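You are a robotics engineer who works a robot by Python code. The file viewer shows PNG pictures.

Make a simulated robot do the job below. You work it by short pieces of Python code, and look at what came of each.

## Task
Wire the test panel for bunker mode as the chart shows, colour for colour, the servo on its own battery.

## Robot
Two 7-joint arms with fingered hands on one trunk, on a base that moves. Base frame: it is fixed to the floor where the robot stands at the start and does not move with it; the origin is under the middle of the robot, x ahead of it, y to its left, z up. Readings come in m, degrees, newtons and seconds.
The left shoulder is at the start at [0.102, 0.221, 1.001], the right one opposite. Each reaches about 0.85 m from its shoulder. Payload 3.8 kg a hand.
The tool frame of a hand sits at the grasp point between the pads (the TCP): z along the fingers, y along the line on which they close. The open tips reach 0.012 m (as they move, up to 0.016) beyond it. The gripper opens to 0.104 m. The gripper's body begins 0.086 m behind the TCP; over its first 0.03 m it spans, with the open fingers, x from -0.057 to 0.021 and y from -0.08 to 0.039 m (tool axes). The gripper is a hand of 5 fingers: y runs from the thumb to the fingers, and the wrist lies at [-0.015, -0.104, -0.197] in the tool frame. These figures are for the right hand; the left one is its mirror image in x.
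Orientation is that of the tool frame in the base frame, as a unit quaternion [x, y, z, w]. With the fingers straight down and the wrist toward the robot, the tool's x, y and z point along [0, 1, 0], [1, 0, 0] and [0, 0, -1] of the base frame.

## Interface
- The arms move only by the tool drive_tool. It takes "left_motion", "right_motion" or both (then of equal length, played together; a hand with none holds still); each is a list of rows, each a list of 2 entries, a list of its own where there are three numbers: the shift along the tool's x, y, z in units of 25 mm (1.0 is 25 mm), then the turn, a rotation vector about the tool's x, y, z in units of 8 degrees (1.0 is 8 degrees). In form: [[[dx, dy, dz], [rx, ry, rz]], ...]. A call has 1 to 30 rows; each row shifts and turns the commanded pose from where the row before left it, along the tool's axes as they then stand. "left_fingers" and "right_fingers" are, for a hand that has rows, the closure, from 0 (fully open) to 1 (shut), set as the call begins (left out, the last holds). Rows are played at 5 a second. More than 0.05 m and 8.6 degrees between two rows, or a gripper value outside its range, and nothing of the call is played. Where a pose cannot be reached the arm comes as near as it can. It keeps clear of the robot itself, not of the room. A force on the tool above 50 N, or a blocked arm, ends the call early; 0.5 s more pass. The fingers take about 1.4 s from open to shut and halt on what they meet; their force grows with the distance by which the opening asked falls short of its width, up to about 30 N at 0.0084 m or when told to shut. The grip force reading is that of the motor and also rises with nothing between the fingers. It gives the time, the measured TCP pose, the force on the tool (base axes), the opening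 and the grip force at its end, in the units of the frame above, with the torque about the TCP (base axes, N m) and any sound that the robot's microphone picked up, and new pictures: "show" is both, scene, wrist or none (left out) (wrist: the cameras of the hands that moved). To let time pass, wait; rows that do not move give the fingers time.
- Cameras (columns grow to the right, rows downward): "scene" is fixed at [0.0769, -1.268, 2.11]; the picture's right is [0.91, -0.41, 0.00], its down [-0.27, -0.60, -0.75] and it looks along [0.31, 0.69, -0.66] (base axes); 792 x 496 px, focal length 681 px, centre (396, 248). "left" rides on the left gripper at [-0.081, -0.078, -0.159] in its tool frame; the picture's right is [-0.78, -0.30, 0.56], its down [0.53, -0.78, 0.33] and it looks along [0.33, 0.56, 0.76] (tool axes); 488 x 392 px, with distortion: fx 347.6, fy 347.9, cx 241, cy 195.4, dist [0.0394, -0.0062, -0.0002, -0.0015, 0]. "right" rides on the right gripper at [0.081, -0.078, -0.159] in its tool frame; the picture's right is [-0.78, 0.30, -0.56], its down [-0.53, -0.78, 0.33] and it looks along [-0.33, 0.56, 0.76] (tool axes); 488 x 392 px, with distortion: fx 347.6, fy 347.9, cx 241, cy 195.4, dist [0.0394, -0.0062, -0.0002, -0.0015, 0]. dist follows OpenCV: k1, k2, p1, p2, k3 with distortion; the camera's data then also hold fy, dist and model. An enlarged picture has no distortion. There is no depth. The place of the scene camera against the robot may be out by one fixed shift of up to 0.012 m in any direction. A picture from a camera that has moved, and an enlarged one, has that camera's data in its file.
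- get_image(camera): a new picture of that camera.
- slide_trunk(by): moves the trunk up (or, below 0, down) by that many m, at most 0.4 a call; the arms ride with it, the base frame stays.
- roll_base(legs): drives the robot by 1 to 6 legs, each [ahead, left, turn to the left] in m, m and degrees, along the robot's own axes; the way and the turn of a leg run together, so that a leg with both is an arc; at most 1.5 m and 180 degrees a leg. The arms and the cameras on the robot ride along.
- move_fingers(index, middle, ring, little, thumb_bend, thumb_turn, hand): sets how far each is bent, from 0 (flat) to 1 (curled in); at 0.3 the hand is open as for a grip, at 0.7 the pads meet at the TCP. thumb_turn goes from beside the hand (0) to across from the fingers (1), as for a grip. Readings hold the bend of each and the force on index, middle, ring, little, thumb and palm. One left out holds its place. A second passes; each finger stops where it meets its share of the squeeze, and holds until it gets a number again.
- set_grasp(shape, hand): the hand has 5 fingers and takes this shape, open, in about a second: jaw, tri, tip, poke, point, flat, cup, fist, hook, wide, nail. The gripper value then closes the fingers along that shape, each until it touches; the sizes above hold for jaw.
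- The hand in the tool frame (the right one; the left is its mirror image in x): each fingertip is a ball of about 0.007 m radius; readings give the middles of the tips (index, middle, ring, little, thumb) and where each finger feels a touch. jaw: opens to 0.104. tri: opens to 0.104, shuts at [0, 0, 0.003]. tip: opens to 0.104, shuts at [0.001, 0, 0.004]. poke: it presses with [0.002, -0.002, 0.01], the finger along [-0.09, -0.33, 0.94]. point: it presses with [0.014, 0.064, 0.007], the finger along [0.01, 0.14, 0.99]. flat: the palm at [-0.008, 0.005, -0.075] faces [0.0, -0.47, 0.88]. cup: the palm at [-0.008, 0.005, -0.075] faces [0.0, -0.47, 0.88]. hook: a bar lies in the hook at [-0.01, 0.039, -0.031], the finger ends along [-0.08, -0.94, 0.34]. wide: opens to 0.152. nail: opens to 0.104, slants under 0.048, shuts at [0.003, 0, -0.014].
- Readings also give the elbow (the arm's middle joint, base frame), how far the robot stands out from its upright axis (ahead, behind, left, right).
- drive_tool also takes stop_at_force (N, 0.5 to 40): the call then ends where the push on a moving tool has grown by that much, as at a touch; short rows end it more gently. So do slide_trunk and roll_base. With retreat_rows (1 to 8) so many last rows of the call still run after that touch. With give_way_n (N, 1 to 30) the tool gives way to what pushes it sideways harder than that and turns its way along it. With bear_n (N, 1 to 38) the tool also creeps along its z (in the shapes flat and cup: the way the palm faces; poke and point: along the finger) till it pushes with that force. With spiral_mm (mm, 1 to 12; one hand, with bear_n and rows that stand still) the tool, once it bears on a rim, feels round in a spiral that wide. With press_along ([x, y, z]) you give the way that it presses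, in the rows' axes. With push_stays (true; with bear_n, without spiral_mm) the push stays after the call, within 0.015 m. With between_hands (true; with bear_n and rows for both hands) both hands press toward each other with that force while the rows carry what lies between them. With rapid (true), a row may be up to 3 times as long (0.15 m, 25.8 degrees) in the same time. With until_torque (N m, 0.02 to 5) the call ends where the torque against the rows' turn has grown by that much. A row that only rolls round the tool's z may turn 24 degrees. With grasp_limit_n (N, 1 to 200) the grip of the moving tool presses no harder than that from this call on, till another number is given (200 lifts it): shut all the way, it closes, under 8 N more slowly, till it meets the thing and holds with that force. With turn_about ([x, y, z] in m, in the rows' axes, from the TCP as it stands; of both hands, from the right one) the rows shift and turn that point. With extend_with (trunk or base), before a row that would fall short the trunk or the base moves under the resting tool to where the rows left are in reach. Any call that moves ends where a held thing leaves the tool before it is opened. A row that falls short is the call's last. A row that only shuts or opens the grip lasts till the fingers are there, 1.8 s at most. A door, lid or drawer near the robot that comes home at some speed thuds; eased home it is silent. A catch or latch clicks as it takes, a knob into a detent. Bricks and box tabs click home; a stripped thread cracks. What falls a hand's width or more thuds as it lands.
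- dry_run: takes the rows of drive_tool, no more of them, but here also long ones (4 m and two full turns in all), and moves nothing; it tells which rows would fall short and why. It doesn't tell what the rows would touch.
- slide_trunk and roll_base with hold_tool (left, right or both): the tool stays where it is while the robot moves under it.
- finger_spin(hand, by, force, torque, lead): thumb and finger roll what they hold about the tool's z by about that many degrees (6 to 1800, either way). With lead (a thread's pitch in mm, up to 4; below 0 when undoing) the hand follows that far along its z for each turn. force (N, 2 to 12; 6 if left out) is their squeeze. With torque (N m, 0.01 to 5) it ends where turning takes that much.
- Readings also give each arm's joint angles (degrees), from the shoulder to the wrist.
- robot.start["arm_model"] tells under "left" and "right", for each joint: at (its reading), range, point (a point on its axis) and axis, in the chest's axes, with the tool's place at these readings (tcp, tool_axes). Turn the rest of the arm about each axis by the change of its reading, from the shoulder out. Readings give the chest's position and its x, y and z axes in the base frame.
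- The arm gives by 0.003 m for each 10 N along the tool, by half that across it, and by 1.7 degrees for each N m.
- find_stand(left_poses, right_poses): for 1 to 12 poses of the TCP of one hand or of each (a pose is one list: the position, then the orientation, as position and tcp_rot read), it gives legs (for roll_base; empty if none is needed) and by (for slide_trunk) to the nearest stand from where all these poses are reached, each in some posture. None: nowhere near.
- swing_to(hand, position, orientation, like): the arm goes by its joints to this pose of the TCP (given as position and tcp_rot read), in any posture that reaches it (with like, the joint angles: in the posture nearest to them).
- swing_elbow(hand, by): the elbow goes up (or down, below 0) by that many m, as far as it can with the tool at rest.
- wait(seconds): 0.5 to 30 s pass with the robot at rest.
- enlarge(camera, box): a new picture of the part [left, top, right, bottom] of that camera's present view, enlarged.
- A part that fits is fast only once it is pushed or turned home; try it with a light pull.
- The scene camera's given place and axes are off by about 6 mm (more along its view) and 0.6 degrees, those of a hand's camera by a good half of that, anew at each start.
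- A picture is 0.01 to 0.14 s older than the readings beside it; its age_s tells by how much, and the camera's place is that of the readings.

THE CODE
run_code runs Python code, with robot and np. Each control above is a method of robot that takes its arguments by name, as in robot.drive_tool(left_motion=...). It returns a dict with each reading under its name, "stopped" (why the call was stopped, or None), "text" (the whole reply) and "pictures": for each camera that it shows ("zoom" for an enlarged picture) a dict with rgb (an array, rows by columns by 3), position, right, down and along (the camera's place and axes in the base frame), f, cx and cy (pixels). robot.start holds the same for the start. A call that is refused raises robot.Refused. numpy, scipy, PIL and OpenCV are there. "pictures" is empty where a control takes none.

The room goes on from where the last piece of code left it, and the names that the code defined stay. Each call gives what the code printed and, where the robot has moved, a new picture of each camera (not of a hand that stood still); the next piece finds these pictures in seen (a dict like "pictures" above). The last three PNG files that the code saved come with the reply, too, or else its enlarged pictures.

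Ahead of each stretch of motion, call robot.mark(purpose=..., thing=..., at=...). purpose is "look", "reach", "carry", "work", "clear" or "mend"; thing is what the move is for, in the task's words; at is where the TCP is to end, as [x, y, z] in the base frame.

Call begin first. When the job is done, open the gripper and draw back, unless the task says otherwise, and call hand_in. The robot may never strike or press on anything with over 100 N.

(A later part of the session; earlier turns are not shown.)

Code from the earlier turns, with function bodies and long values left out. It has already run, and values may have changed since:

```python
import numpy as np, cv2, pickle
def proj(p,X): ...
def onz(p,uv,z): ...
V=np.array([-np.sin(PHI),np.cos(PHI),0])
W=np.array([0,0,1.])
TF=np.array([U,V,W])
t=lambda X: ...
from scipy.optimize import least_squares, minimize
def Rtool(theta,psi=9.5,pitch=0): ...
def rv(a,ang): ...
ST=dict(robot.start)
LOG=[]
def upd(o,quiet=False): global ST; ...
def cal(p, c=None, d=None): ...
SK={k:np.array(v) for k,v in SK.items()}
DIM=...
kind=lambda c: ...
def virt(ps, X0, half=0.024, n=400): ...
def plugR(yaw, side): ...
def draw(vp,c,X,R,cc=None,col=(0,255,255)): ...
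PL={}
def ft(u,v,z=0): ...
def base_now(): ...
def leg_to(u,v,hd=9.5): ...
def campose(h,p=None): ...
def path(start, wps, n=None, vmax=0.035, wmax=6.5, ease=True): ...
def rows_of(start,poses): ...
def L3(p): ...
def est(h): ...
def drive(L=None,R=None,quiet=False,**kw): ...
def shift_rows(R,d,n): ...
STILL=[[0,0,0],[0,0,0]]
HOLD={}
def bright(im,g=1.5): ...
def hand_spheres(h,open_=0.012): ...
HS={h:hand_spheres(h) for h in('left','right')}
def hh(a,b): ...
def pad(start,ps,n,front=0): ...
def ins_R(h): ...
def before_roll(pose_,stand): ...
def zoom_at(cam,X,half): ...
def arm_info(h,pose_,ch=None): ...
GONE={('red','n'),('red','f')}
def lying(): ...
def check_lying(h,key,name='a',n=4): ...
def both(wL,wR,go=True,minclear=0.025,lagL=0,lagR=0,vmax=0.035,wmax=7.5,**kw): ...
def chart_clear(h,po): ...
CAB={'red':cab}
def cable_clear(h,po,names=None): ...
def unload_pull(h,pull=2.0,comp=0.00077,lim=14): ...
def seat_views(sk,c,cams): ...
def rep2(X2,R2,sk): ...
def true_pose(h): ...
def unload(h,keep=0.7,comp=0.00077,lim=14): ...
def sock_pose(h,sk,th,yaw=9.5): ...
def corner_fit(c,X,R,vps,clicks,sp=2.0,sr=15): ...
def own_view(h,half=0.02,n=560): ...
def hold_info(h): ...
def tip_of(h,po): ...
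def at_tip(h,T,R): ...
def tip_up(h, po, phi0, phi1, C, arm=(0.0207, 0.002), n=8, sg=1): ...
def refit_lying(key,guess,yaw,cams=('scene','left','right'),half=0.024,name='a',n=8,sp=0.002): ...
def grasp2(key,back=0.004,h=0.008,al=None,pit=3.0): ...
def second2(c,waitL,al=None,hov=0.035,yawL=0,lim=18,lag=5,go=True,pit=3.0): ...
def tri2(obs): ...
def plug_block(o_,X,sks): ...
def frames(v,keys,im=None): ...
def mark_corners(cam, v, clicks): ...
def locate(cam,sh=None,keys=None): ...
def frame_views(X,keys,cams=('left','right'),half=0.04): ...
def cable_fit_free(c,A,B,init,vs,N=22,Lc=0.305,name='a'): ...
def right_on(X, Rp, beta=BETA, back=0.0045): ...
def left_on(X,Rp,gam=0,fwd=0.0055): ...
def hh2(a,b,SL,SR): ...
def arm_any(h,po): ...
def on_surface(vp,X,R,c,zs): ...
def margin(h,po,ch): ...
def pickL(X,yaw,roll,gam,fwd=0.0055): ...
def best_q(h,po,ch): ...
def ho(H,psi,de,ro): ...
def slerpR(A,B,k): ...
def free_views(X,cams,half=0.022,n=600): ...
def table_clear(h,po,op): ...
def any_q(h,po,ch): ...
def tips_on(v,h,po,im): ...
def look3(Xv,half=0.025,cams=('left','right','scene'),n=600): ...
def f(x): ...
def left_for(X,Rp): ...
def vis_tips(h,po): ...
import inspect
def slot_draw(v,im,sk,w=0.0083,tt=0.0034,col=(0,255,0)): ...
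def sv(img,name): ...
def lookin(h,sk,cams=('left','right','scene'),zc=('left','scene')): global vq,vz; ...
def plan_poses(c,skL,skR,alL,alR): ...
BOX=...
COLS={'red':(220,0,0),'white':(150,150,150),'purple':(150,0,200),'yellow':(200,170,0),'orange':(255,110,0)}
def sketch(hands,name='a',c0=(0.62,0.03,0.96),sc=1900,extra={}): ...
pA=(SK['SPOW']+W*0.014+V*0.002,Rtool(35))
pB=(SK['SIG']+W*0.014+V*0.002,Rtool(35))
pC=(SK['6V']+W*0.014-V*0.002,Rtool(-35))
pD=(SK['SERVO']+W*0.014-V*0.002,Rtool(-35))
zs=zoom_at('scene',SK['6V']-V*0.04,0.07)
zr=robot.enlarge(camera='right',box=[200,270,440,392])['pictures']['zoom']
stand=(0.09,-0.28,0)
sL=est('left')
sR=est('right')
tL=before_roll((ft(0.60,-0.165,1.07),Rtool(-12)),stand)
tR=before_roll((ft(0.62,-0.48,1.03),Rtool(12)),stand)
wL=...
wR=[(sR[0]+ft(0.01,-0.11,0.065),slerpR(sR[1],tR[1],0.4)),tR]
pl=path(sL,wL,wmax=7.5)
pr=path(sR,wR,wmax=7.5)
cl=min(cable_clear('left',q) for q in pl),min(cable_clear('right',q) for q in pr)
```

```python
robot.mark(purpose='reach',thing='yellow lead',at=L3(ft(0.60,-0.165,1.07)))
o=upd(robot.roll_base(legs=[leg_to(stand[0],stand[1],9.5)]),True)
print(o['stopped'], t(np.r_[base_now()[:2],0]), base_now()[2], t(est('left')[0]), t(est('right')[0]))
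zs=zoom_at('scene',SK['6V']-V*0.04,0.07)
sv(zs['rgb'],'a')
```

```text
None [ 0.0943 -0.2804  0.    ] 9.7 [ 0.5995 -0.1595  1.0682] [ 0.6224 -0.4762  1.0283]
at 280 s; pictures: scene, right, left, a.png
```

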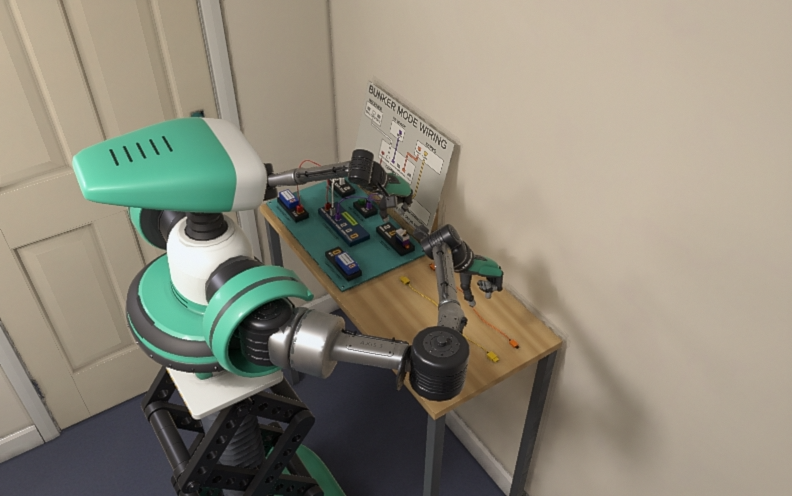

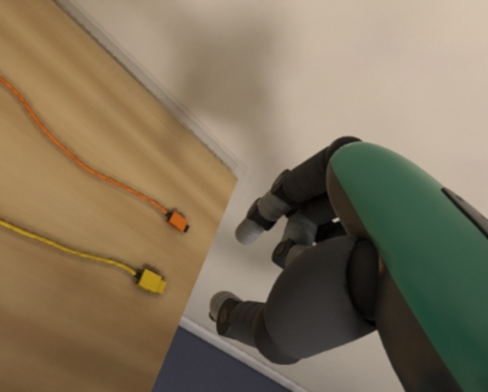

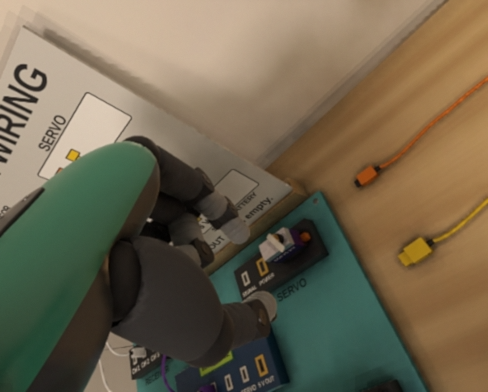

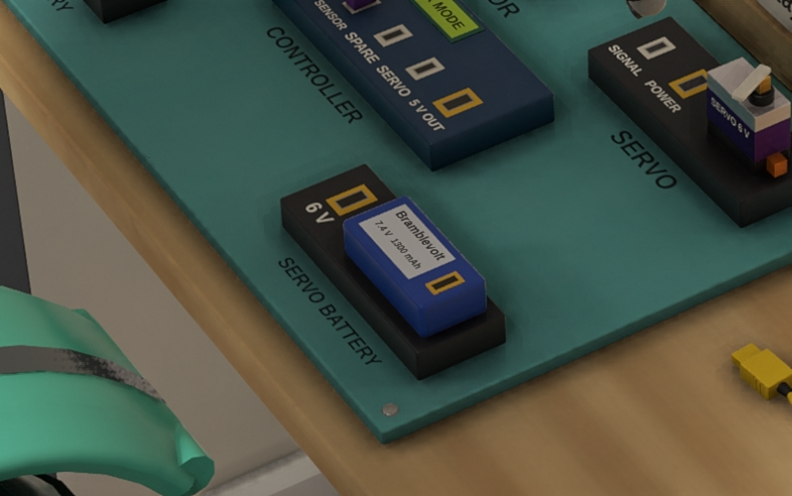

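```python
vsx=cal(zs)
for z in (0.894,0.896,0.898):
    print(z,[t(onz(vsx,np.array(uv,float),z))[:2].round(4).tolist() for uv in [(412,196),(345,222),(420,312),(487,282)]])
print('holder',[t(onz(vsx,np.array(uv,float),0.877))[:2].round(4).tolist() for uv in [(366,164),(280,199),(419,355),(505,317)]], t(onz(vsx,np.array([352,200.]),0.877)).round(4))
print('battery bottom',t(onz(vsx,np.array([421,339.]),0.877)).round(4))
for l in LOG:
    if l.get('heard')=='snap': print(l['clock'],[ (l[h+'_position'],l[h+'_ft_force'],l[h+'_fingertips'],l[h+'_finger forces']) for h in ('left','right') if abs(l[h+'_ft_force'][2])>2])
```

```text
0.894 [[0.5257, -0.0389], [0.4917, -0.0375], [0.4892, -0.107], [0.5237, -0.1066]]
0.896 [[0.5246, -0.0409], [0.4907, -0.0396], [0.4882, -0.1089], [0.5226, -0.1085]]
0.898 [[0.5235, -0.0429], [0.4896, -0.0416], [0.4871, -0.1108], [0.5215, -0.1104]]
holder [[0.5288, 0.0093], [0.4839, 0.0098], [0.4835, -0.1143], [0.5276, -0.1143]] [ 0.5108 -0.009   0.877 ]
battery bottom [ 0.4895 -0.106   0.877 ]
50.8 [([0.551, 0.2749, 0.8894], [-2.3, 2.7, 19.0], [[-0.001, 0.0117, 0.0043], [0.0084, -0.0022, -0.0595], [0.0257, -0.0037, -0.0652], [0.0367, -0.0059, -0.0712], [-0.0022, -0.0124, 0.0009]], [30.2, 0.1, 0.0, 0.1, 32.0, 0.0])]
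67.0 [([0.4729, 0.2832, 0.8874], [-1.8, -3.0, 18.3], [[0.0003, 0.0122, 0.0047], [-0.0097, -0.0017, -0.0583], [-0.0253, -0.0041, -0.0655], [-0.037, -0.005, -0.0704], [0.0027, -0.0101, 0.0024]], [30.7, 0.1, 0.0, 0.0, 32.8, 0.0])]
121.4 [([0.6357, 0.3808, 0.8949], [-0.9, 0.2, 4.2], [[-0.0008, 0.0113, 0.0046], [0.0077, -0.0022, -0.0586], [0.0252, -0.0044, -0.0658], [0.0371, -0.0064, -0.0701], [-0.0013, -0.0093, 0.0017]], [28.0, 0.0, 0.0, 0.1, 29.8, 0.1])]
135.5 [([0.561, 0.2375, 0.8939], [-1.1, 1.1, 2.5], [[0.0022, 0.0069, 0.0018], [-0.0087, -0.0023, -0.0591], [-0.0247, -0.0043, -0.0659], [-0.0367, -0.0062, -0.0695], [-0.0101, -0.0099, 0.0008]], [21.2, 0.1, 0.1, 0.1, 22.0, 0.1])]
158.7 [([0.5581, 0.2369, 0.891], [0.0, -1.9, 13.6], [[0.0016, 0.0114, 0.0027], [-0.0077, -0.0027, -0.0586], [-0.0249, -0.0035, -0.0649], [-0.0367, -0.0056, -0.0702], [0.0028, -0.0105, 0.0035]], [24.7, 0.0, 0.0, 0.0, 24.8, 0.0])]
212.3 [([0.6666, 0.2315, 0.8946], [-2.2, 0.0, 4.6], [[-0.0007, 0.0073, 0.0044], [0.0079, -0.0017, -0.0592], [0.0247, -0.0041, -0.0655], [0.0373, -0.0063, -0.0698], [-0.001, -0.014, 0.0019]], [25.2, 0.1, 0.0, 0.0, 26.8, 0.0])]
268.8 []
at 280 s; pictures: none, as the robot has not moved
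```

```python
BOX['batt']=((0.490,0.524),(-0.109,-0.040),(0.877,0.896))
for key,cams,nm in ((('yellow','n'),('scene','left'),'a'),(('yellow','f'),('scene','right'),'b')):
    X,yaw,_=refit_lying(key,PL[key][0],PL[key][1],cams=cams,name=nm,n=5,sp=0.001); print(' was',t(PL[key][0]).round(4),PL[key][1])
gp,gR=grasp2(('yellow','n'),al=55,pit=1)
sL=est('left')
wL=[(gp+W*0.10-V*0.0,slerpR(sL[1],gR,0.7)),(gp+W*0.035,gR)]
both(wL,None,go=False)
print(hh((gp,gR),est('right')), arm_info('left',(gp,gR)))
```

```text
scores [594, 594, 594, 593, 593]
('yellow', 'n') [ 0.6177 -0.1887  0.8532] yaw 14.6 pitch 1.4 roll 0.8
 was [ 0.617  -0.1893  0.8545] 14.12891441392998
scores [478, 477, 475, 471, 437]
('yellow', 'f') [ 0.6412 -0.5184  0.8541] yaw 13.5 pitch 1.2 roll 0.1
 was [ 0.6415 -0.519   0.8545] 13.831602673735134
9 rows; hands clear 0.001; apart 0.289..0.317; chart 0.180 0.178; every row is in reach
NOT MOVED
0.09999616021990748 (np.float64(17.200467645908333), np.float64(-0.09603669680543693))
at 280 s; pictures: scene, a.png, b.png
```

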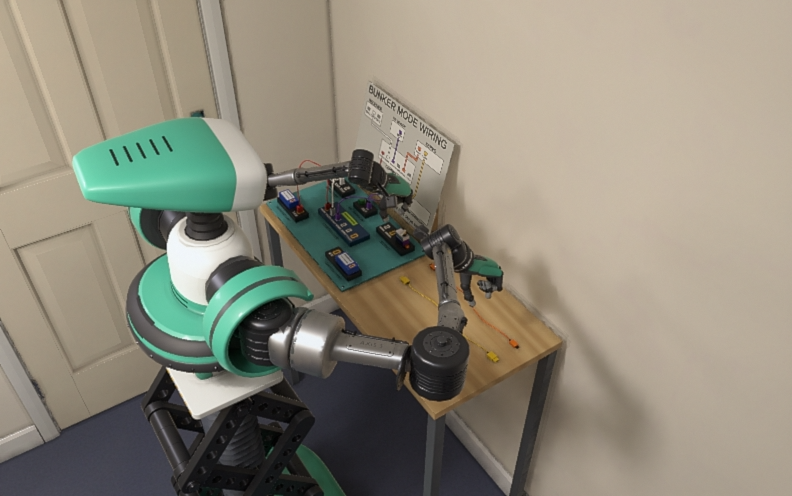

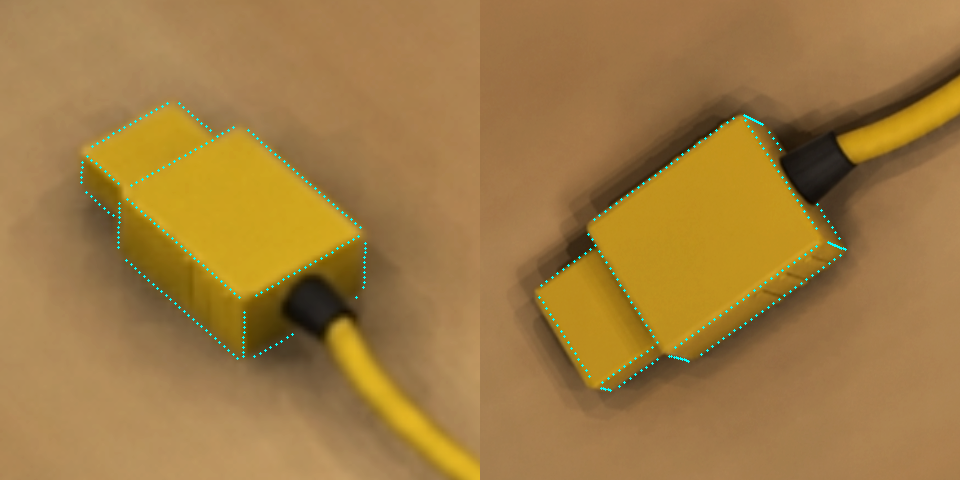

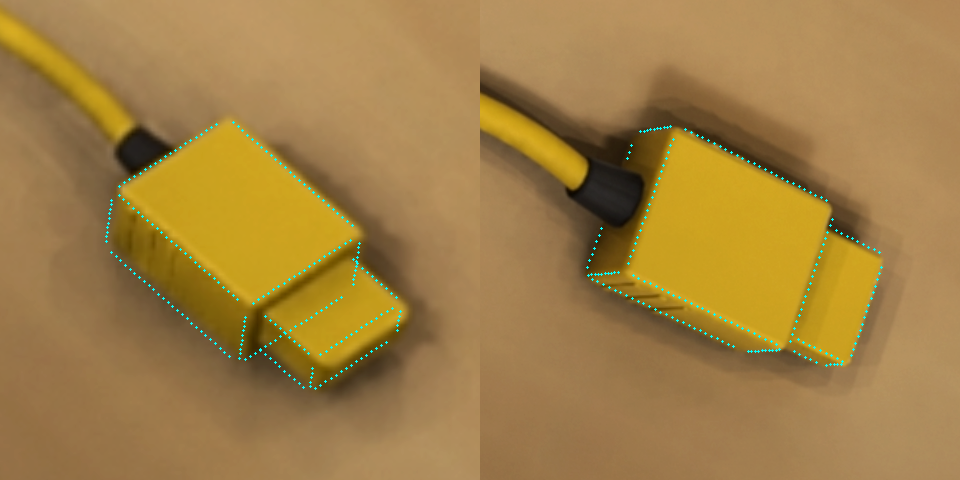

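```python
PL[('yellow','n')]=(ft(0.6174,-0.189,0.8545),14.4); PL[('yellow','f')]=(ft(0.6413,-0.5186,0.8545),13.7)
gp,gR=grasp2(('yellow','n'),al=55,pit=1)
best=None
for dz,k,dv in [(0.10,0.3,0.02),(0.085,0.4,0.025),(0.08,0.3,0.02),(0.10,0.45,0.035)]:
    wL=[(gp+W*dz+V*dv,slerpR(sL[1],gR,k)),(gp+W*0.035,gR)]
    pl=path(sL,wL,wmax=7.5); c_=min(hh(a,est('right')) for a in pl)
    low=min(((a[0]+HS['left'][0]@a[1].T)[:,2]-HS['left'][1]).min() for a in pl)
    sv_=min((np.linalg.norm(a[0]+HS['left'][0]@a[1].T-ft(0.683,-0.085,0.91),axis=1)-HS['left'][1]).min() for a in pl)
    print(dz,k,dv,len(pl),round(c_,3),round(low,3),round(sv_,3))
    if best is None or c_>best[0]: best=(c_,wL)
if best[0]>0.03:
    robot.mark(purpose='reach',thing='yellow lead, near plug',at=L3(gp))
    o=both(best[1],None)
    d,po=check_lying('left',('yellow','n'))
```

```text
0.1 0.3 0.02 11 0.016 0.884 0.103
0.085 0.4 0.025 10 0.019 0.884 0.096
0.08 0.3 0.02 11 0.019 0.884 0.099
0.1 0.45 0.035 9 0.02 0.884 0.093
at 280 s; pictures: none, as the robot has not moved
```

```python
sR=est('right')
wL=[(gp+W*0.09+V*0.025,slerpR(sL[1],gR,0.45)),(gp+W*0.035,gR)]
pl=path(sL,wL,wmax=7.5); print([round(float(hh(a,sR)),3) for a in [sL]+pl])
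wR=[(ft(0.635,-0.525,1.01),Rtool(12,11))]
o=both(wL,wR,go=False)
A_=path(sL,wL,n=9); B_=path(sR,wR,n=9); print([round(float(hh(a,b)),3) for a,b in zip(A_,B_)])
```

```text
[0.045, 0.038, 0.021, 0.017, 0.036, 0.042, 0.036, 0.043, 0.062, 0.082, 0.083]
10 rows; hands clear 0.026; apart 0.320..0.349; chart 0.174 0.165; every row is in reach
NOT MOVED
[0.038, 0.024, 0.031, 0.06, 0.056, 0.054, 0.062, 0.076, 0.082]
at 280 s; pictures: scene
```

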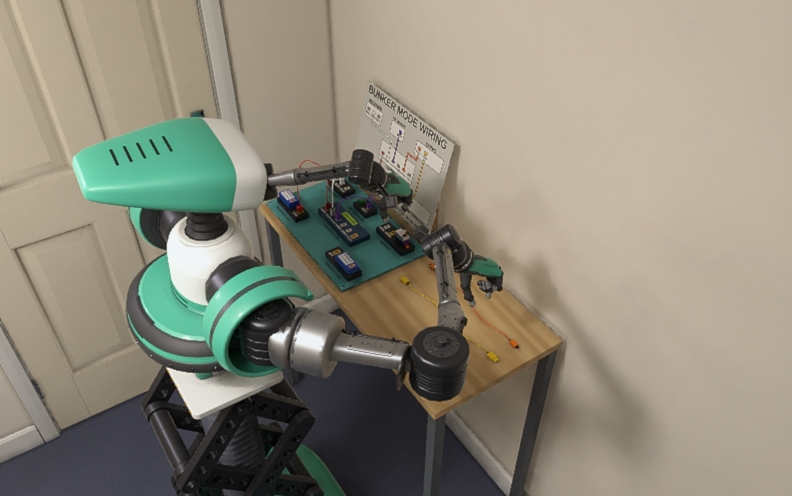

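```python
robot.mark(purpose='reach',thing='yellow lead, near plug',at=L3(gp))
wL=[(gp+W*0.10+V*0.03,slerpR(sL[1],gR,0.35)),(gp+W*0.035,gR)]
o=both(wL,wR,lagL=1)
if o: d,po=check_lying('left',('yellow','n'))
```

```text
11 rows; hands clear 0.033; apart 0.321..0.349; chart 0.174 0.165; every row is in reach
t 282.1 stopped None
  left p [0.6441, -0.093, 0.8976] F [0.0, 0.3, 0.3] T [0.04, 0.01, -0.03] w 0.0317 gf 0.0 ff [0.0, 0.0, 0.0, 0.1, 0.0, 0.0]
     q [60.5, 0.2, -85.5, 62.5, 1.6, -107.4, 45.6] elbow(t) [ 0.36 -0.09  1.1 ] tips [-0.0001, 0.0232, 0.0035] [0.0004, -0.0234, 0.0029]
  right p [0.7124, -0.4138, 1.0087] F [0.7, 0.6, -1.0] T [0.01, 0.0, 0.0] w 0.0292 gf 0.0 ff [0.0, 0.0, 0.0, 0.1, 0.1, 0.0]
     q [87.5, 58.2, -91.3, 107.3, 49.5, -70.2, 52.5] elbow(t) [ 0.3  -0.73  1.24] tips [-0.0004, 0.0222, 0.0035] [-0.0002, -0.0237, 0.0024]
  extra {"left joints allow a turn about the tool's z of": [100.0, -30.0], "right joints allow a turn about the tool's z of": [150.0, -150.0]}
scores [70, 48, 25, 25]
('yellow', 'n') seen minus model (u,v,z) mm [-0.5  0.1 -0.3] turn [ 6.3 -0.3 -1.3]
at 282 s; pictures: scene, right, left, a.png
```

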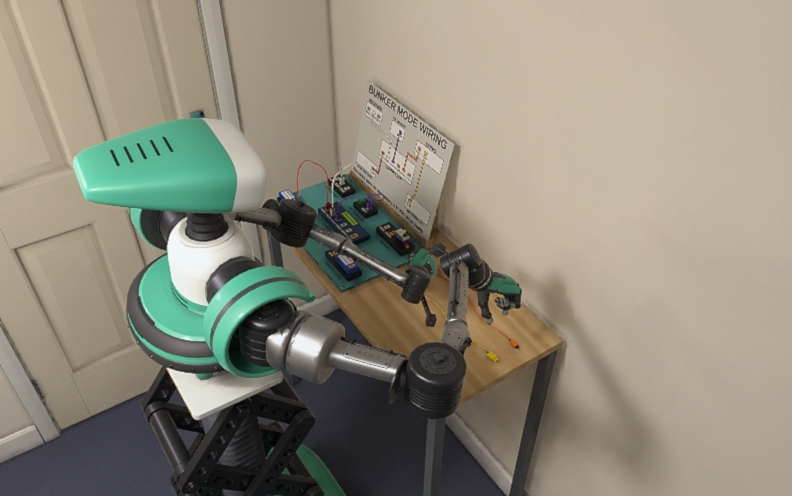

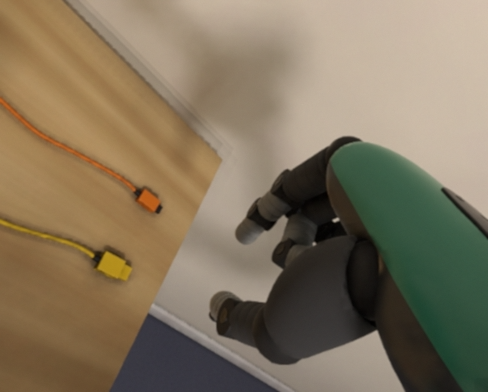

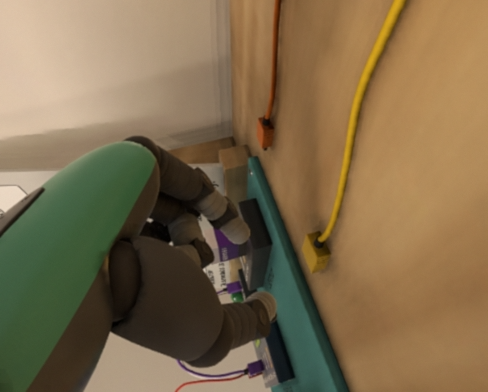

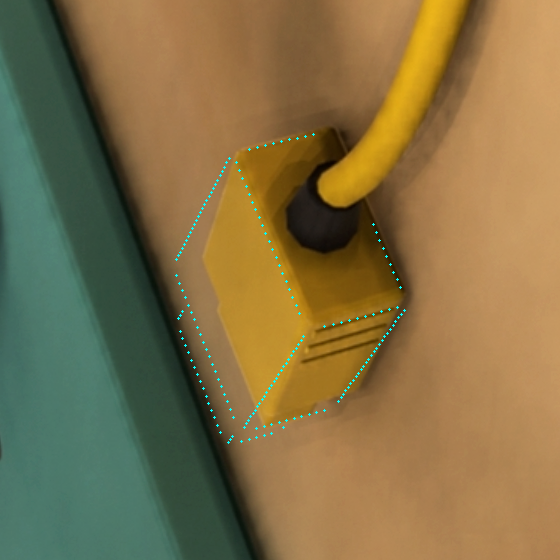

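```python
def lying_clicks(h,key,clicks,half=0.023,n=560):
    # clicks: {(sx,sy,sz):uv} in plug axes (axis, width, up); finds the plug's shift and yaw as this camera sees it
    X,yaw=PL[key]; z=zoom_at(h,X,half); vp=virt([cal(z)],X,half,n); D=DIM[kind(key[0])]; dims=np.array([D['L'],D['w'],D['t']])/2-0.0002
    def f(x):
        R=plugR(yaw+x[3],key[1]); r=[(proj(vp,X+x[:3]*1e-3+R@(np.array(c)*dims))[0]-np.array(uv,float))*vp['mm']/0.25 for c,uv in clicks.items()]
        return np.r_[np.concatenate(r),x[:3]/1.5,x[3]/1.5]
    r=least_squares(f,np.zeros(4)); print('seen minus model (u,v,z) mm',t(r.x[:3]).round(1),'yaw',r.x[3].round(1),'rms',(np.sqrt(np.mean(r.fun[:-4]**2))*0.25).round(2))
    sv(np.hstack([draw(vp,key[0],X,plugR(yaw,key[1])),draw(vp,key[0],X+r.x[:3]*1e-3,plugR(yaw+r.x[3],key[1]))]),'a'); return r.x[:3]*1e-3,r.x[3]
print(t(plugR(14,'n')[:,1]))
d,dy=lying_clicks('left',('yellow','n'),{(-1,-1,1):(238,152),(-1,1,1):(307,334),(1,-1,1):(203,257),(1,1,1):(268,421),(-1,1,-1):(404,299),(-1,-1,-1):(335,127)})
```

```text
[-0.9969 -0.0785  0.    ]
seen minus model (u,v,z) mm [-0.5 -0.7 -1.4] yaw -1.5 rms 0.21
at 282 s; pictures: a.png
```

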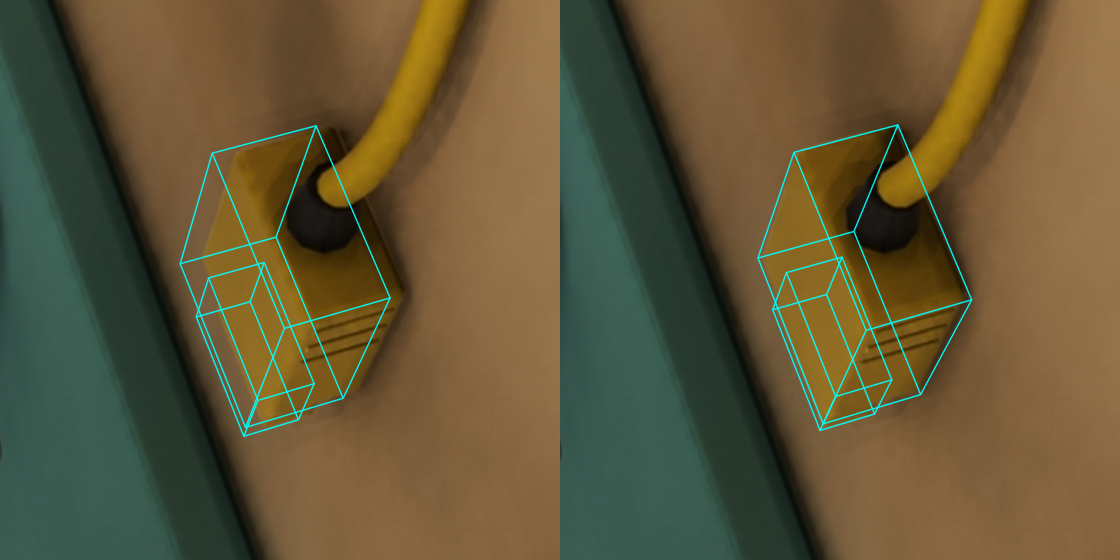

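```python
key=('yellow','n'); PL[key]=(PL[key][0],13.7)
gp,gR=grasp2(key,al=55,pit=1,back=0.004)
s=campose('left'); g=(gp+d-W*0.002,gR)
robot.mark(purpose='reach',thing='yellow lead, near plug',at=L3(g[0]))
ps=path(s,[(g[0]+W*0.005,gR)],vmax=0.012)+path((g[0]+W*0.005,gR),[g],n=3,ease=False)
o=drive(L=rows_of(s,ps),stop_at_force=2.5)
def pinch_view(h,X,half=0.026,cams=None):
    vs=[]
    for cam in cams or (h,'scene'):
        z=zoom_at(cam,X,half)
        if z is not None: vs.append(bright(virt([cal(z)],X,half,600)['rgb'],1.2))
    sv(np.hstack(vs),'a')
pinch_view('left',PL[key][0])
```

```text
t 284.9 stopped stopped in row 8 (left hand): the force on the tool changed by as much as was asked; the commanded pose now lies on the row's line, as far along as the tool got
  left p [0.6414, -0.0927, 0.8591] F [-0.1, 0.2, 1.7] T [-0.02, 0.07, -0.01] w 0.0307 gf 0.1 ff [0.1, 0.0, 0.0, 0.0, 2.2, 0.0]
     q [57.3, -1.2, -86.7, 57.6, -0.3, -102.7, 48.2] elbow(t) [ 0.35 -0.09  1.08] tips [-0.0001, 0.0218, 0.0036] [0.001, -0.0228, 0.0029]
  extra {'left_touch': [None, None, None, None, [-0.0017, -0.0271, 0.012]], "left joints allow a turn about the tool's z of": [100.0, -30.0], 'stopped in row 8 (left hand)': "the force on the tool changed by as much as was asked; the commanded pose now lies on the row's line, as far along as the tool got"}
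at 285 s; pictures: scene, left, a.png
```

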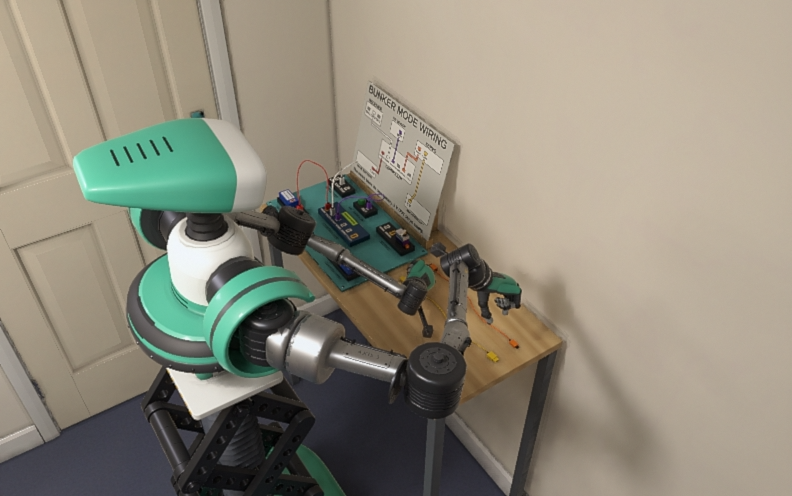

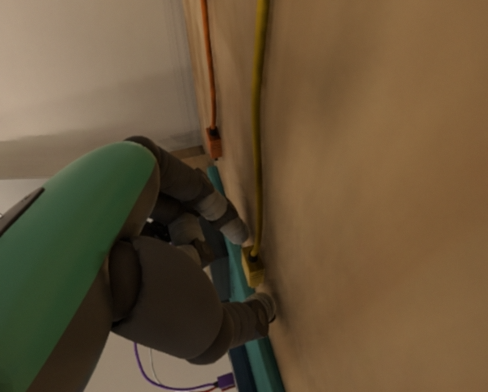

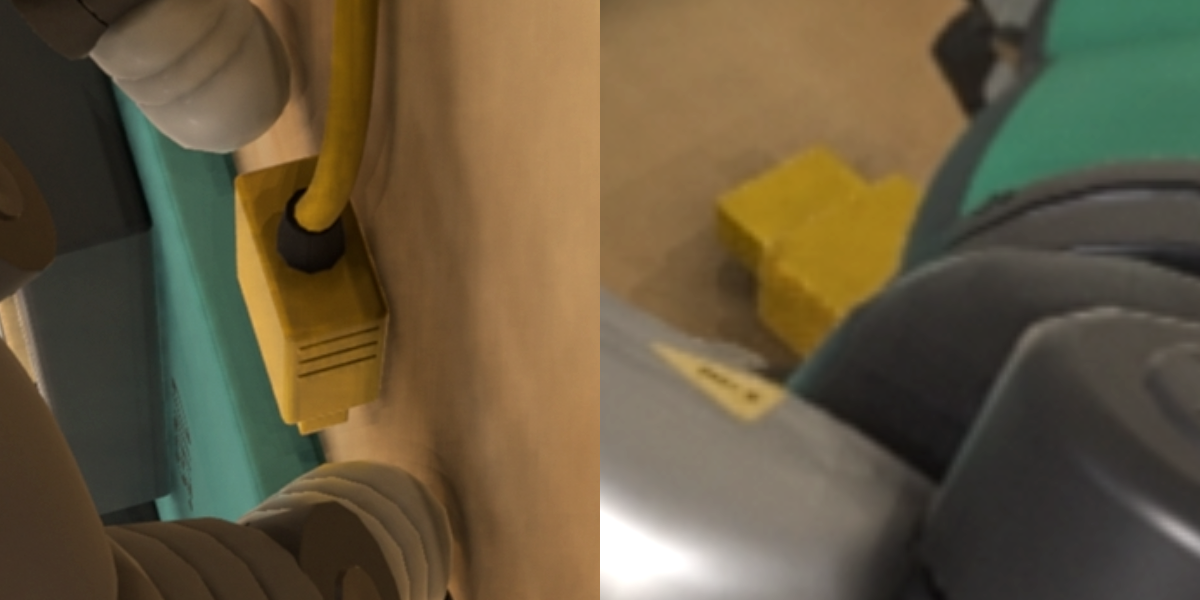

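```python
R_=est('left')[1]
o=drive(L=shift_rows(R_,-W*0.0008,2)+[STILL]*4,left_fingers=1.0,grasp_limit_n=9)
pinch_view('left',PL[key][0])
```

```text
t 286.7 stopped None
  left p [0.6431, -0.0915, 0.8602] F [0.7, 0.2, 4.7] T [0.08, -0.04, 0.04] w 0.0081 gf 9.3 ff [14.1, 0.0, 0.0, 0.1, 8.6, 0.1]
     q [57.3, -1.2, -86.8, 57.6, -0.6, -102.6, 48.3] elbow(t) [ 0.35 -0.09  1.08] tips [-0.001, 0.0119, 0.0051] [0.0021, -0.0136, 0.0028]
  extra {'left_mean force': [1.09, 0.19, 4.62], 'left_touch': [[-0.0017, 0.0102, 0.0079], None, None, None, [0.0008, -0.0078, 0.004]], 'right_mean force': [-0.07, 0.03, -0.12], "left joints allow a turn about the tool's z of": [90.0, -30.0]}
at 287 s; pictures: scene, left, a.png
```

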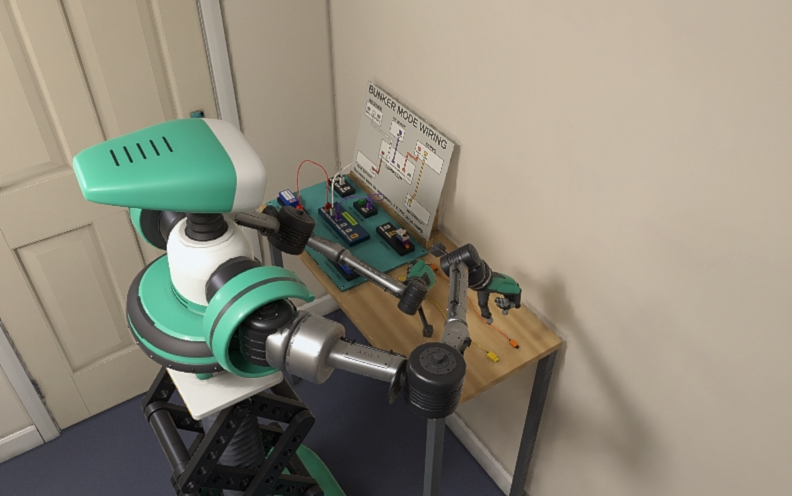

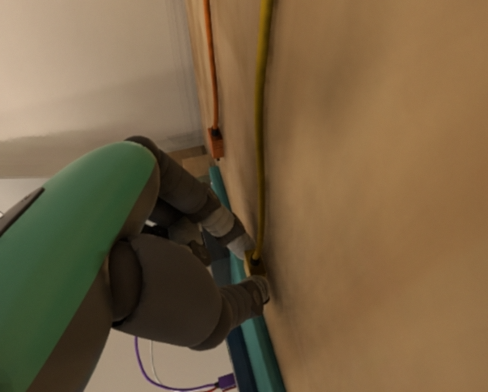

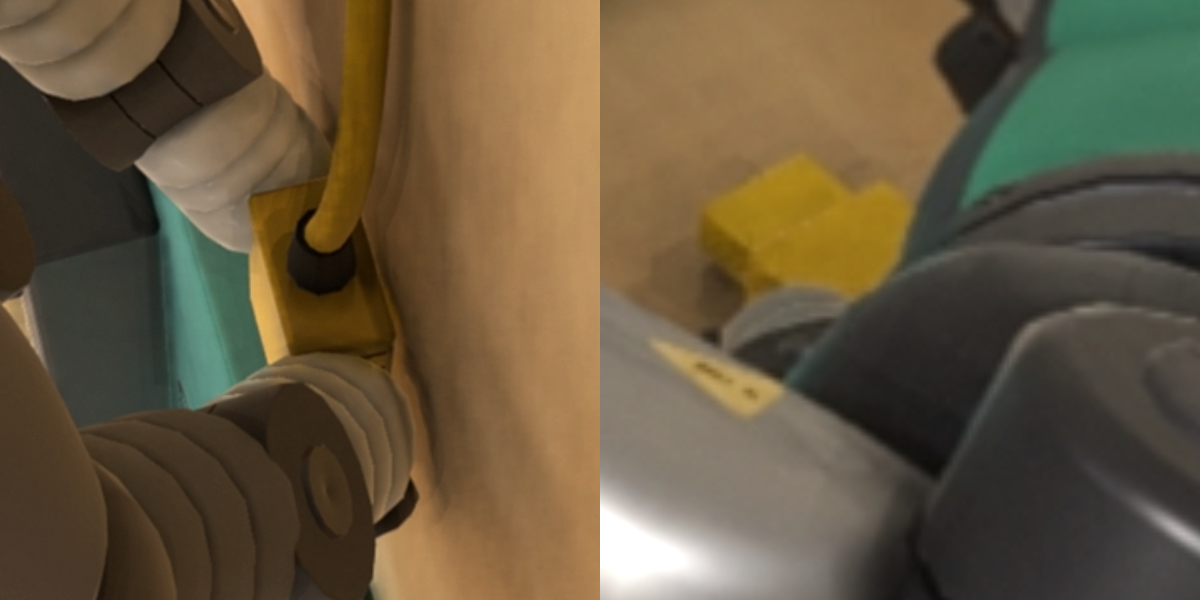

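```python
p_,R_=campose('left'); Xp=PL[key][0]+d+ft(-0.0015,0,0)
HOLD['left']=dict(c='yellow',p=R_.T@(Xp-p_),R=R_.T@plugR(13.7,'n')); GONE.add(key); print(HOLD['left']['p']); hold_info('left')
o=second2('yellow',ft(0.62,-0.25,0.935),al=55,pit=1,lim=16,yawL=3)
if o:
    X,yaw,_=refit_lying(('yellow','f'),PL[('yellow','f')][0]+V*0.008,13.7,cams=('scene','right'),half=0.028,n=8,sp=0.004)
```

```text
[-0.0002 -0.0026  0.0093]
left axis from tool z 35.1 deg, toward y -0.2; width skew x -1.2 z 1.2; pinch in plug (mm) [-4.6 -1.5  3.5]
17 clear 0.013 final 0.074 chart 0.180 every row is in reach
at 287 s; pictures: scene
```

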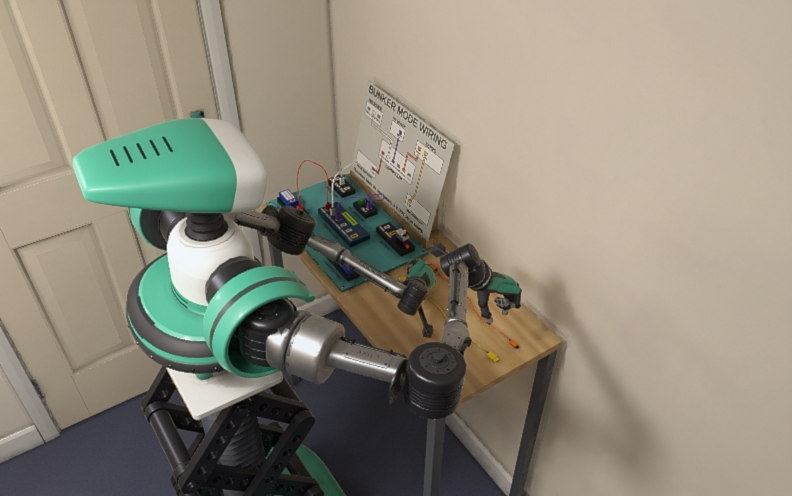

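```python
def plan_second(c,waitL,al,pit,yawL,lag,hov=0.035,mid=None):
    sL=est('left'); sR=est('right'); gp2,gR2=grasp2((c,'f'),al=al,pit=pit); Rl=rv(W,np.radians(yawL))@ins_R('left')
    wl=[(sL[0]+W*0.014-V*0.002,sL[1])]+([(mid[0],slerpR(sL[1],Rl,mid[1]))] if mid else [])+[(waitL,Rl)]
    pl=path(sL,wl,wmax=7.5,vmax=0.02); pr=path(sR,[(gp2+W*hov,gR2)])
    n=max(len(pl),len(pr)+lag); A=pad(sL,pl,n); B=pad(sR,pr,n,n-len(pr)); cl=[round(float(hh(a,b)),3) for a,b in zip(A,B)]
    return sL,sR,A,B,cl,hh(A[-1],(gp2,gR2))
for wl_,lag,mid in [(ft(0.62,-0.25,0.935),9,None),(ft(0.62,-0.24,0.93),9,(ft(0.619,-0.20,0.895),0.55)),(ft(0.62,-0.24,0.93),11,(ft(0.619,-0.20,0.895),0.55)),(ft(0.62,-0.24,0.93),7,(ft(0.619,-0.20,0.895),0.55))]:
    r=plan_second('yellow',wl_,55,1,3,lag,mid=mid); print(lag,r[4],round(r[5],3))
```

```text
9 [0.115, 0.107, 0.094, 0.081, 0.074, 0.074, 0.081, 0.081, 0.072, 0.063, 0.049, 0.043, 0.054, 0.076, 0.099, 0.086, 0.071, 0.066, 0.065] 0.074
9 [0.115, 0.107, 0.096, 0.086, 0.084, 0.088, 0.099, 0.1, 0.096, 0.09, 0.073, 0.064, 0.069, 0.085, 0.105, 0.097, 0.08, 0.074, 0.073] 0.079
11 [0.115, 0.107, 0.096, 0.086, 0.084, 0.088, 0.099, 0.1, 0.096, 0.096, 0.099, 0.1, 0.095, 0.094, 0.098, 0.104, 0.11, 0.096, 0.08, 0.074, 0.073] 0.079
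7 [0.115, 0.107, 0.096, 0.086, 0.084, 0.088, 0.099, 0.092, 0.067, 0.044, 0.036, 0.049, 0.076, 0.092, 0.085, 0.075, 0.073] 0.079
at 287 s; pictures: none, as the robot has not moved
```

```python
sL,sR,A_,B_,cl,_=plan_second('yellow',ft(0.62,-0.24,0.93),55,1,3,9,mid=(ft(0.619,-0.20,0.895),0.55))
low=min(((a[0]+HS['left'][0]@a[1].T)[:,2]-HS['left'][1]).min() for a in A_[1:]); print('low',low)
dr=robot.dry_run(left_motion=rows_of(sL,A_),right_motion=rows_of(sR,B_))['text']; print(dr.split('\n')[0])
if dr.startswith('every'):
    robot.mark(purpose='reach',thing='yellow lead, far plug',at=L3(grasp2(('yellow','f'),al=55,pit=1)[0]))
    o=drive(L=rows_of(sL,A_),R=rows_of(sR,B_),grasp_limit_n=15)
    X,yaw,vs=refit_lying(('yellow','f'),PL[('yellow','f')][0]+V*0.008,13.7,cams=('scene','right'),half=0.028,n=8,sp=0.004)
```

```text
low 0.8589211074663067
every row is in reach
t 291.0 stopped None
  left p [0.6505, -0.1332, 0.9286] F [-0.7, -0.1, -0.1] T [0.02, -0.01, 0.01] w 0.0086 gf 6.8 ff [7.4, 0.0, 0.0, 0.1, 7.4, 0.0]
     q [34.3, 36.0, -46.8, 103.4, 34.9, -51.4, 66.1] elbow(t) [0.26 0.1  1.05] tips [-0.0004, 0.0105, 0.0047] [0.0002, -0.0144, 0.0027]
  right p [0.72, -0.3969, 0.8943] F [0.1, 0.1, -0.2] T [-0.01, 0.02, -0.01] w 0.0292 gf 0.0 ff [0.1, 0.1, 0.0, 0.0, 0.1, 0.0]
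     q [78.2, 28.4, -110.4, 87.1, 18.8, -91.8, 55.8] elbow(t) [ 0.37 -0.61  1.18] tips [-0.0004, 0.0222, 0.0035] [-0.0002, -0.0237, 0.0024]
  extra {'left_touch': [[-0.0013, 0.0066, 0.0043], None, None, None, [0.0003, -0.0096, 0.0033]], "left joints allow a turn about the tool's z of": [30.0, -150.0], "right joints allow a turn about the tool's z of": [80.0, -120.0]}
scores [126, 97, 95, 59, 49, -9, -85, -112]
('yellow', 'f') [ 0.6404 -0.5135  0.8566] yaw 14.0 pitch -5.1 roll 1.7
at 291 s; pictures: scene, right, left, a.png
```

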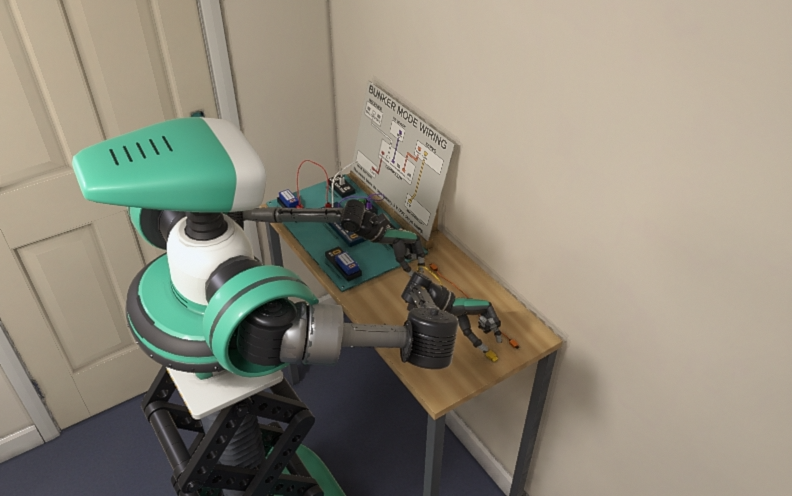

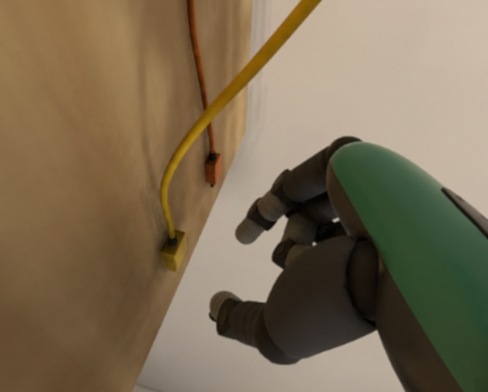

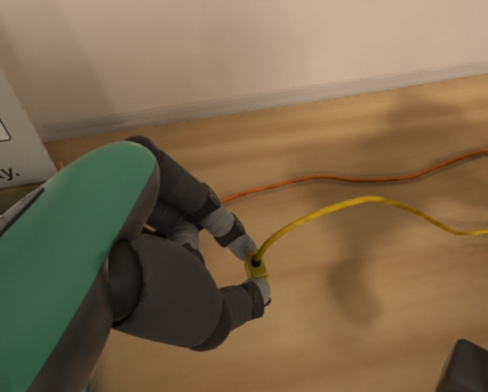

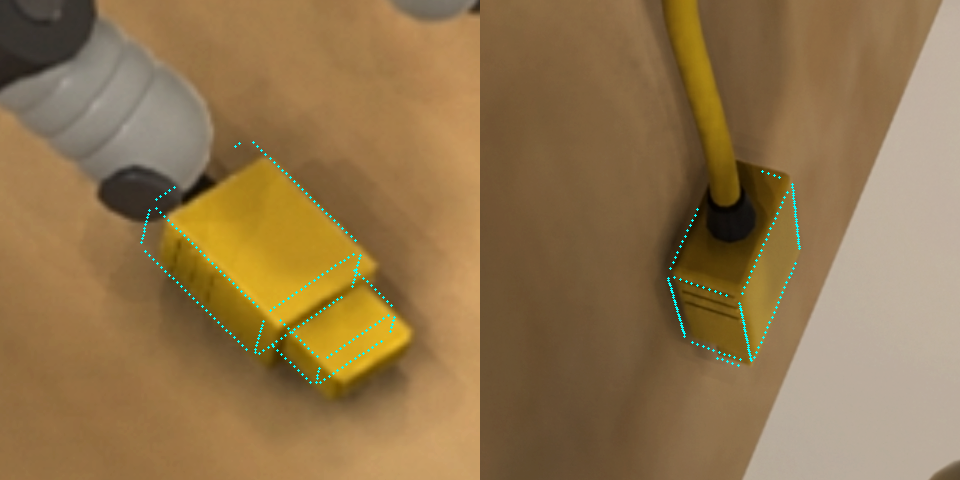

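```python
key=('yellow','f'); print(t(plugR(14,'f')[:,1]))
D=DIM['big']; dims=np.array([D['L'],D['w'],D['t']])/2-0.0002
X0=ft(0.6413,-0.5165,0.8545)
def fit_lying(key,X0,yaw0,vs,cls,zfree=False):
    D=DIM[kind(key[0])]; dims=np.array([D['L'],D['w'],D['t']])/2-0.0002
    def f(x):
        R=plugR(yaw0+x[3],key[1]); r=[(proj(vp,X0+x[:3]*1e-3+R@(np.array(c)*dims))[0]-np.array(uv,float))*vp['mm']/0.25 for vp,cl in zip(vs,cls) for c,uv in cl.items()]
        return np.r_[np.concatenate(r),x[:2]/(1.5 if zfree else 20),x[2]/(1.5 if zfree else 0.05),x[3]/(1.5 if zfree else 20)]
    r=least_squares(f,np.zeros(4)); print('shift mm',t(r.x[:3]).round(1),'yaw',(yaw0+r.x[3]).round(1),'rms',(np.sqrt(np.mean(r.fun[:-4]**2))*0.25).round(2))
    return X0+r.x[:3]*1e-3,yaw0+r.x[3]
Xs,ys=fit_lying(key,X0,14,vs[:1],[{(-1,-1,1):(166,219),(-1,1,1):(271,155),(1,1,1):(379,265),(1,-1,1):(277,331),(1,-1,-1):(270,367)}])
Xr,yr=fit_lying(key,Xs,ys,vs[1:],[{(-1,1,1):(310,177),(-1,-1,1):(259,300),(1,-1,1):(271,363),(1,1,1):(319,252),(-1,-1,-1):(190,276),(1,-1,-1):(205,337)}],True)
print(t(Xs).round(4),t(Xr).round(4))
sv(np.hstack([draw(vs[0],'yellow',Xs,plugR(ys,'f')),draw(vs[1],'yellow',Xr,plugR(yr,'f'))]),'a')
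```

```text
[0.9969 0.0785 0.    ]
shift mm [0.5 1.  0. ] yaw 11.1 rms 0.38
shift mm [ 0.2 -1.2  1. ] yaw 13.0 rms 0.66
[ 0.6418 -0.5155  0.8545] [ 0.642  -0.5167  0.8555]
at 291 s; pictures: a.png
```

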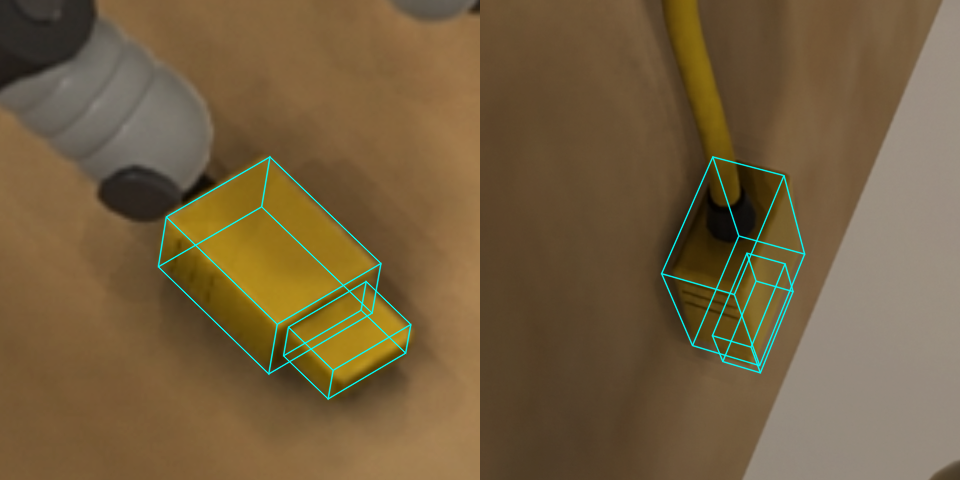

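```python
cls=[{(-1,-1,1):(166,219),(-1,1,1):(271,155),(1,1,1):(379,265),(1,-1,1):(277,331),(1,-1,-1):(270,367),('N',1,1):(412,331),('N',-1,1):(336,378),('N',-1,-1):(333,397)},
     {(-1,1,1):(310,177),(-1,-1,1):(259,300),(1,-1,1):(271,363),(1,1,1):(319,252),(-1,-1,-1):(190,276),(1,-1,-1):(205,337)}]
X6,R6=corner_fit('yellow',Xs,plugR(12,'f'),vs,cls,sp=3,sr=10)
w=R6[:,1]; print(t(X6).round(4),'yaw',np.degrees(np.arctan2(w[1],w[0])).round(1),'pitch',np.degrees(R6[2,0]).round(1),'roll',np.degrees(w[2]).round(1))
sv(np.hstack([cv2.resize(bright(draw(v,'yellow',X6,R6),1.2),(720,720)) for v in vs]),'a')
```

```text
click rms mm 0.32
[ 0.6414 -0.5157  0.8556] yaw 13.3 pitch -5.6 roll 1.0
at 291 s; pictures: a.png
```

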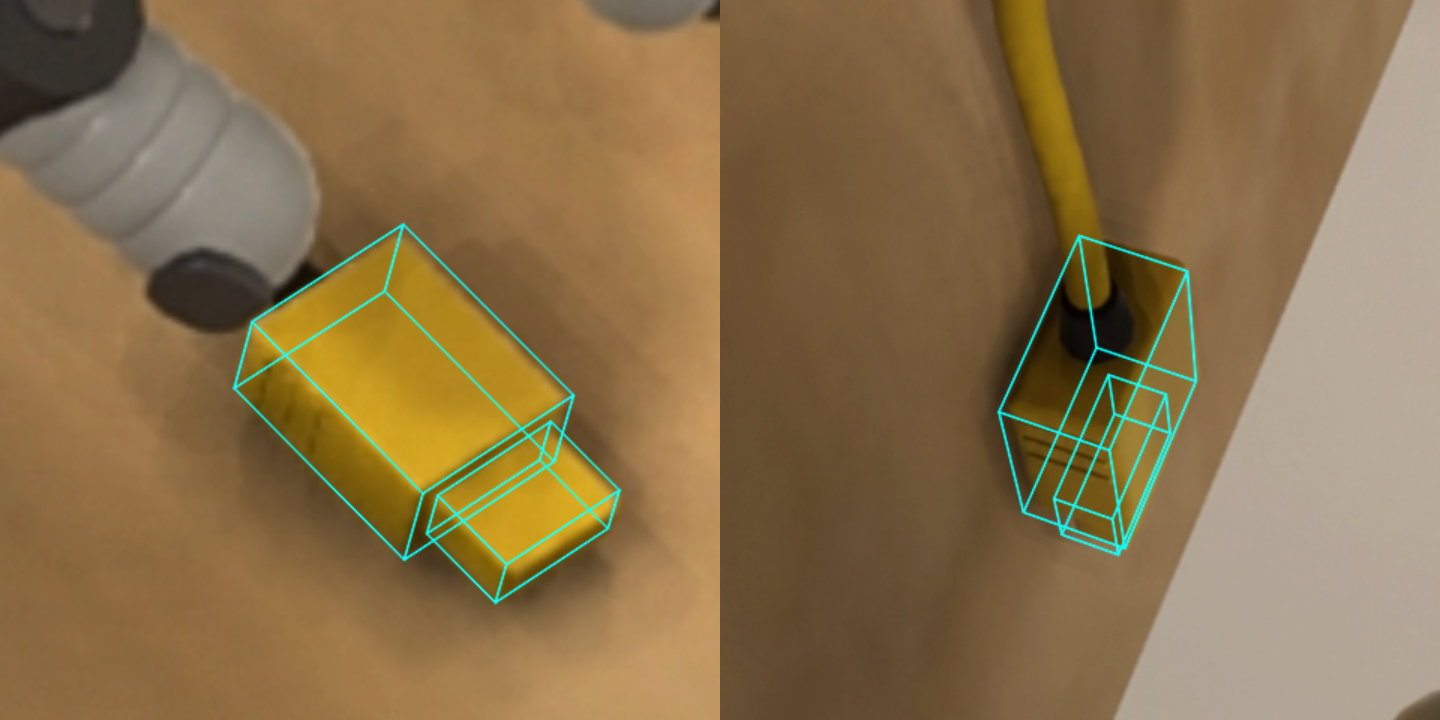

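```python
PL[key]=(ft(0.6414,-0.5157,0.8545),13.3)
gp,gR=grasp2(key,al=55,pit=0.5,back=0.0045)
s=campose('right'); g=(gp-W*0.002,gR)
robot.mark(purpose='reach',thing='yellow lead, far plug',at=L3(g[0]))
ps=path(s,[(g[0]+W*0.005,gR)],vmax=0.012)+path((g[0]+W*0.005,gR),[g],n=3,ease=False)
o=drive(R=rows_of(s,ps),stop_at_force=2.0)
pinch_view('right',PL[key][0])
```

```text
t 293.4 stopped None
  right p [0.7175, -0.3978, 0.8595] F [0.6, -1.4, 1.6] T [-0.02, -0.02, 0.02] w 0.0295 gf 0.0 ff [1.0, 0.1, 0.0, 0.0, 0.8, 0.0]
     q [75.3, 25.4, -112.6, 81.8, 17.9, -89.4, 58.2] elbow(t) [ 0.37 -0.6   1.16] tips [-0.0004, 0.0222, 0.0035] [-0.0016, -0.023, 0.0031]
  extra {'left_touch': [[-0.0008, 0.0068, 0.0034], None, None, None, [0.0003, -0.0094, 0.0036]], 'right_touch': [[0.0029, 0.0247, 0.0133], None, None, None, [0.0035, -0.0256, 0.0118]], "right joints allow a turn about the tool's z of": [70.0, -110.0]}
at 293 s; pictures: scene, right, a.png
```

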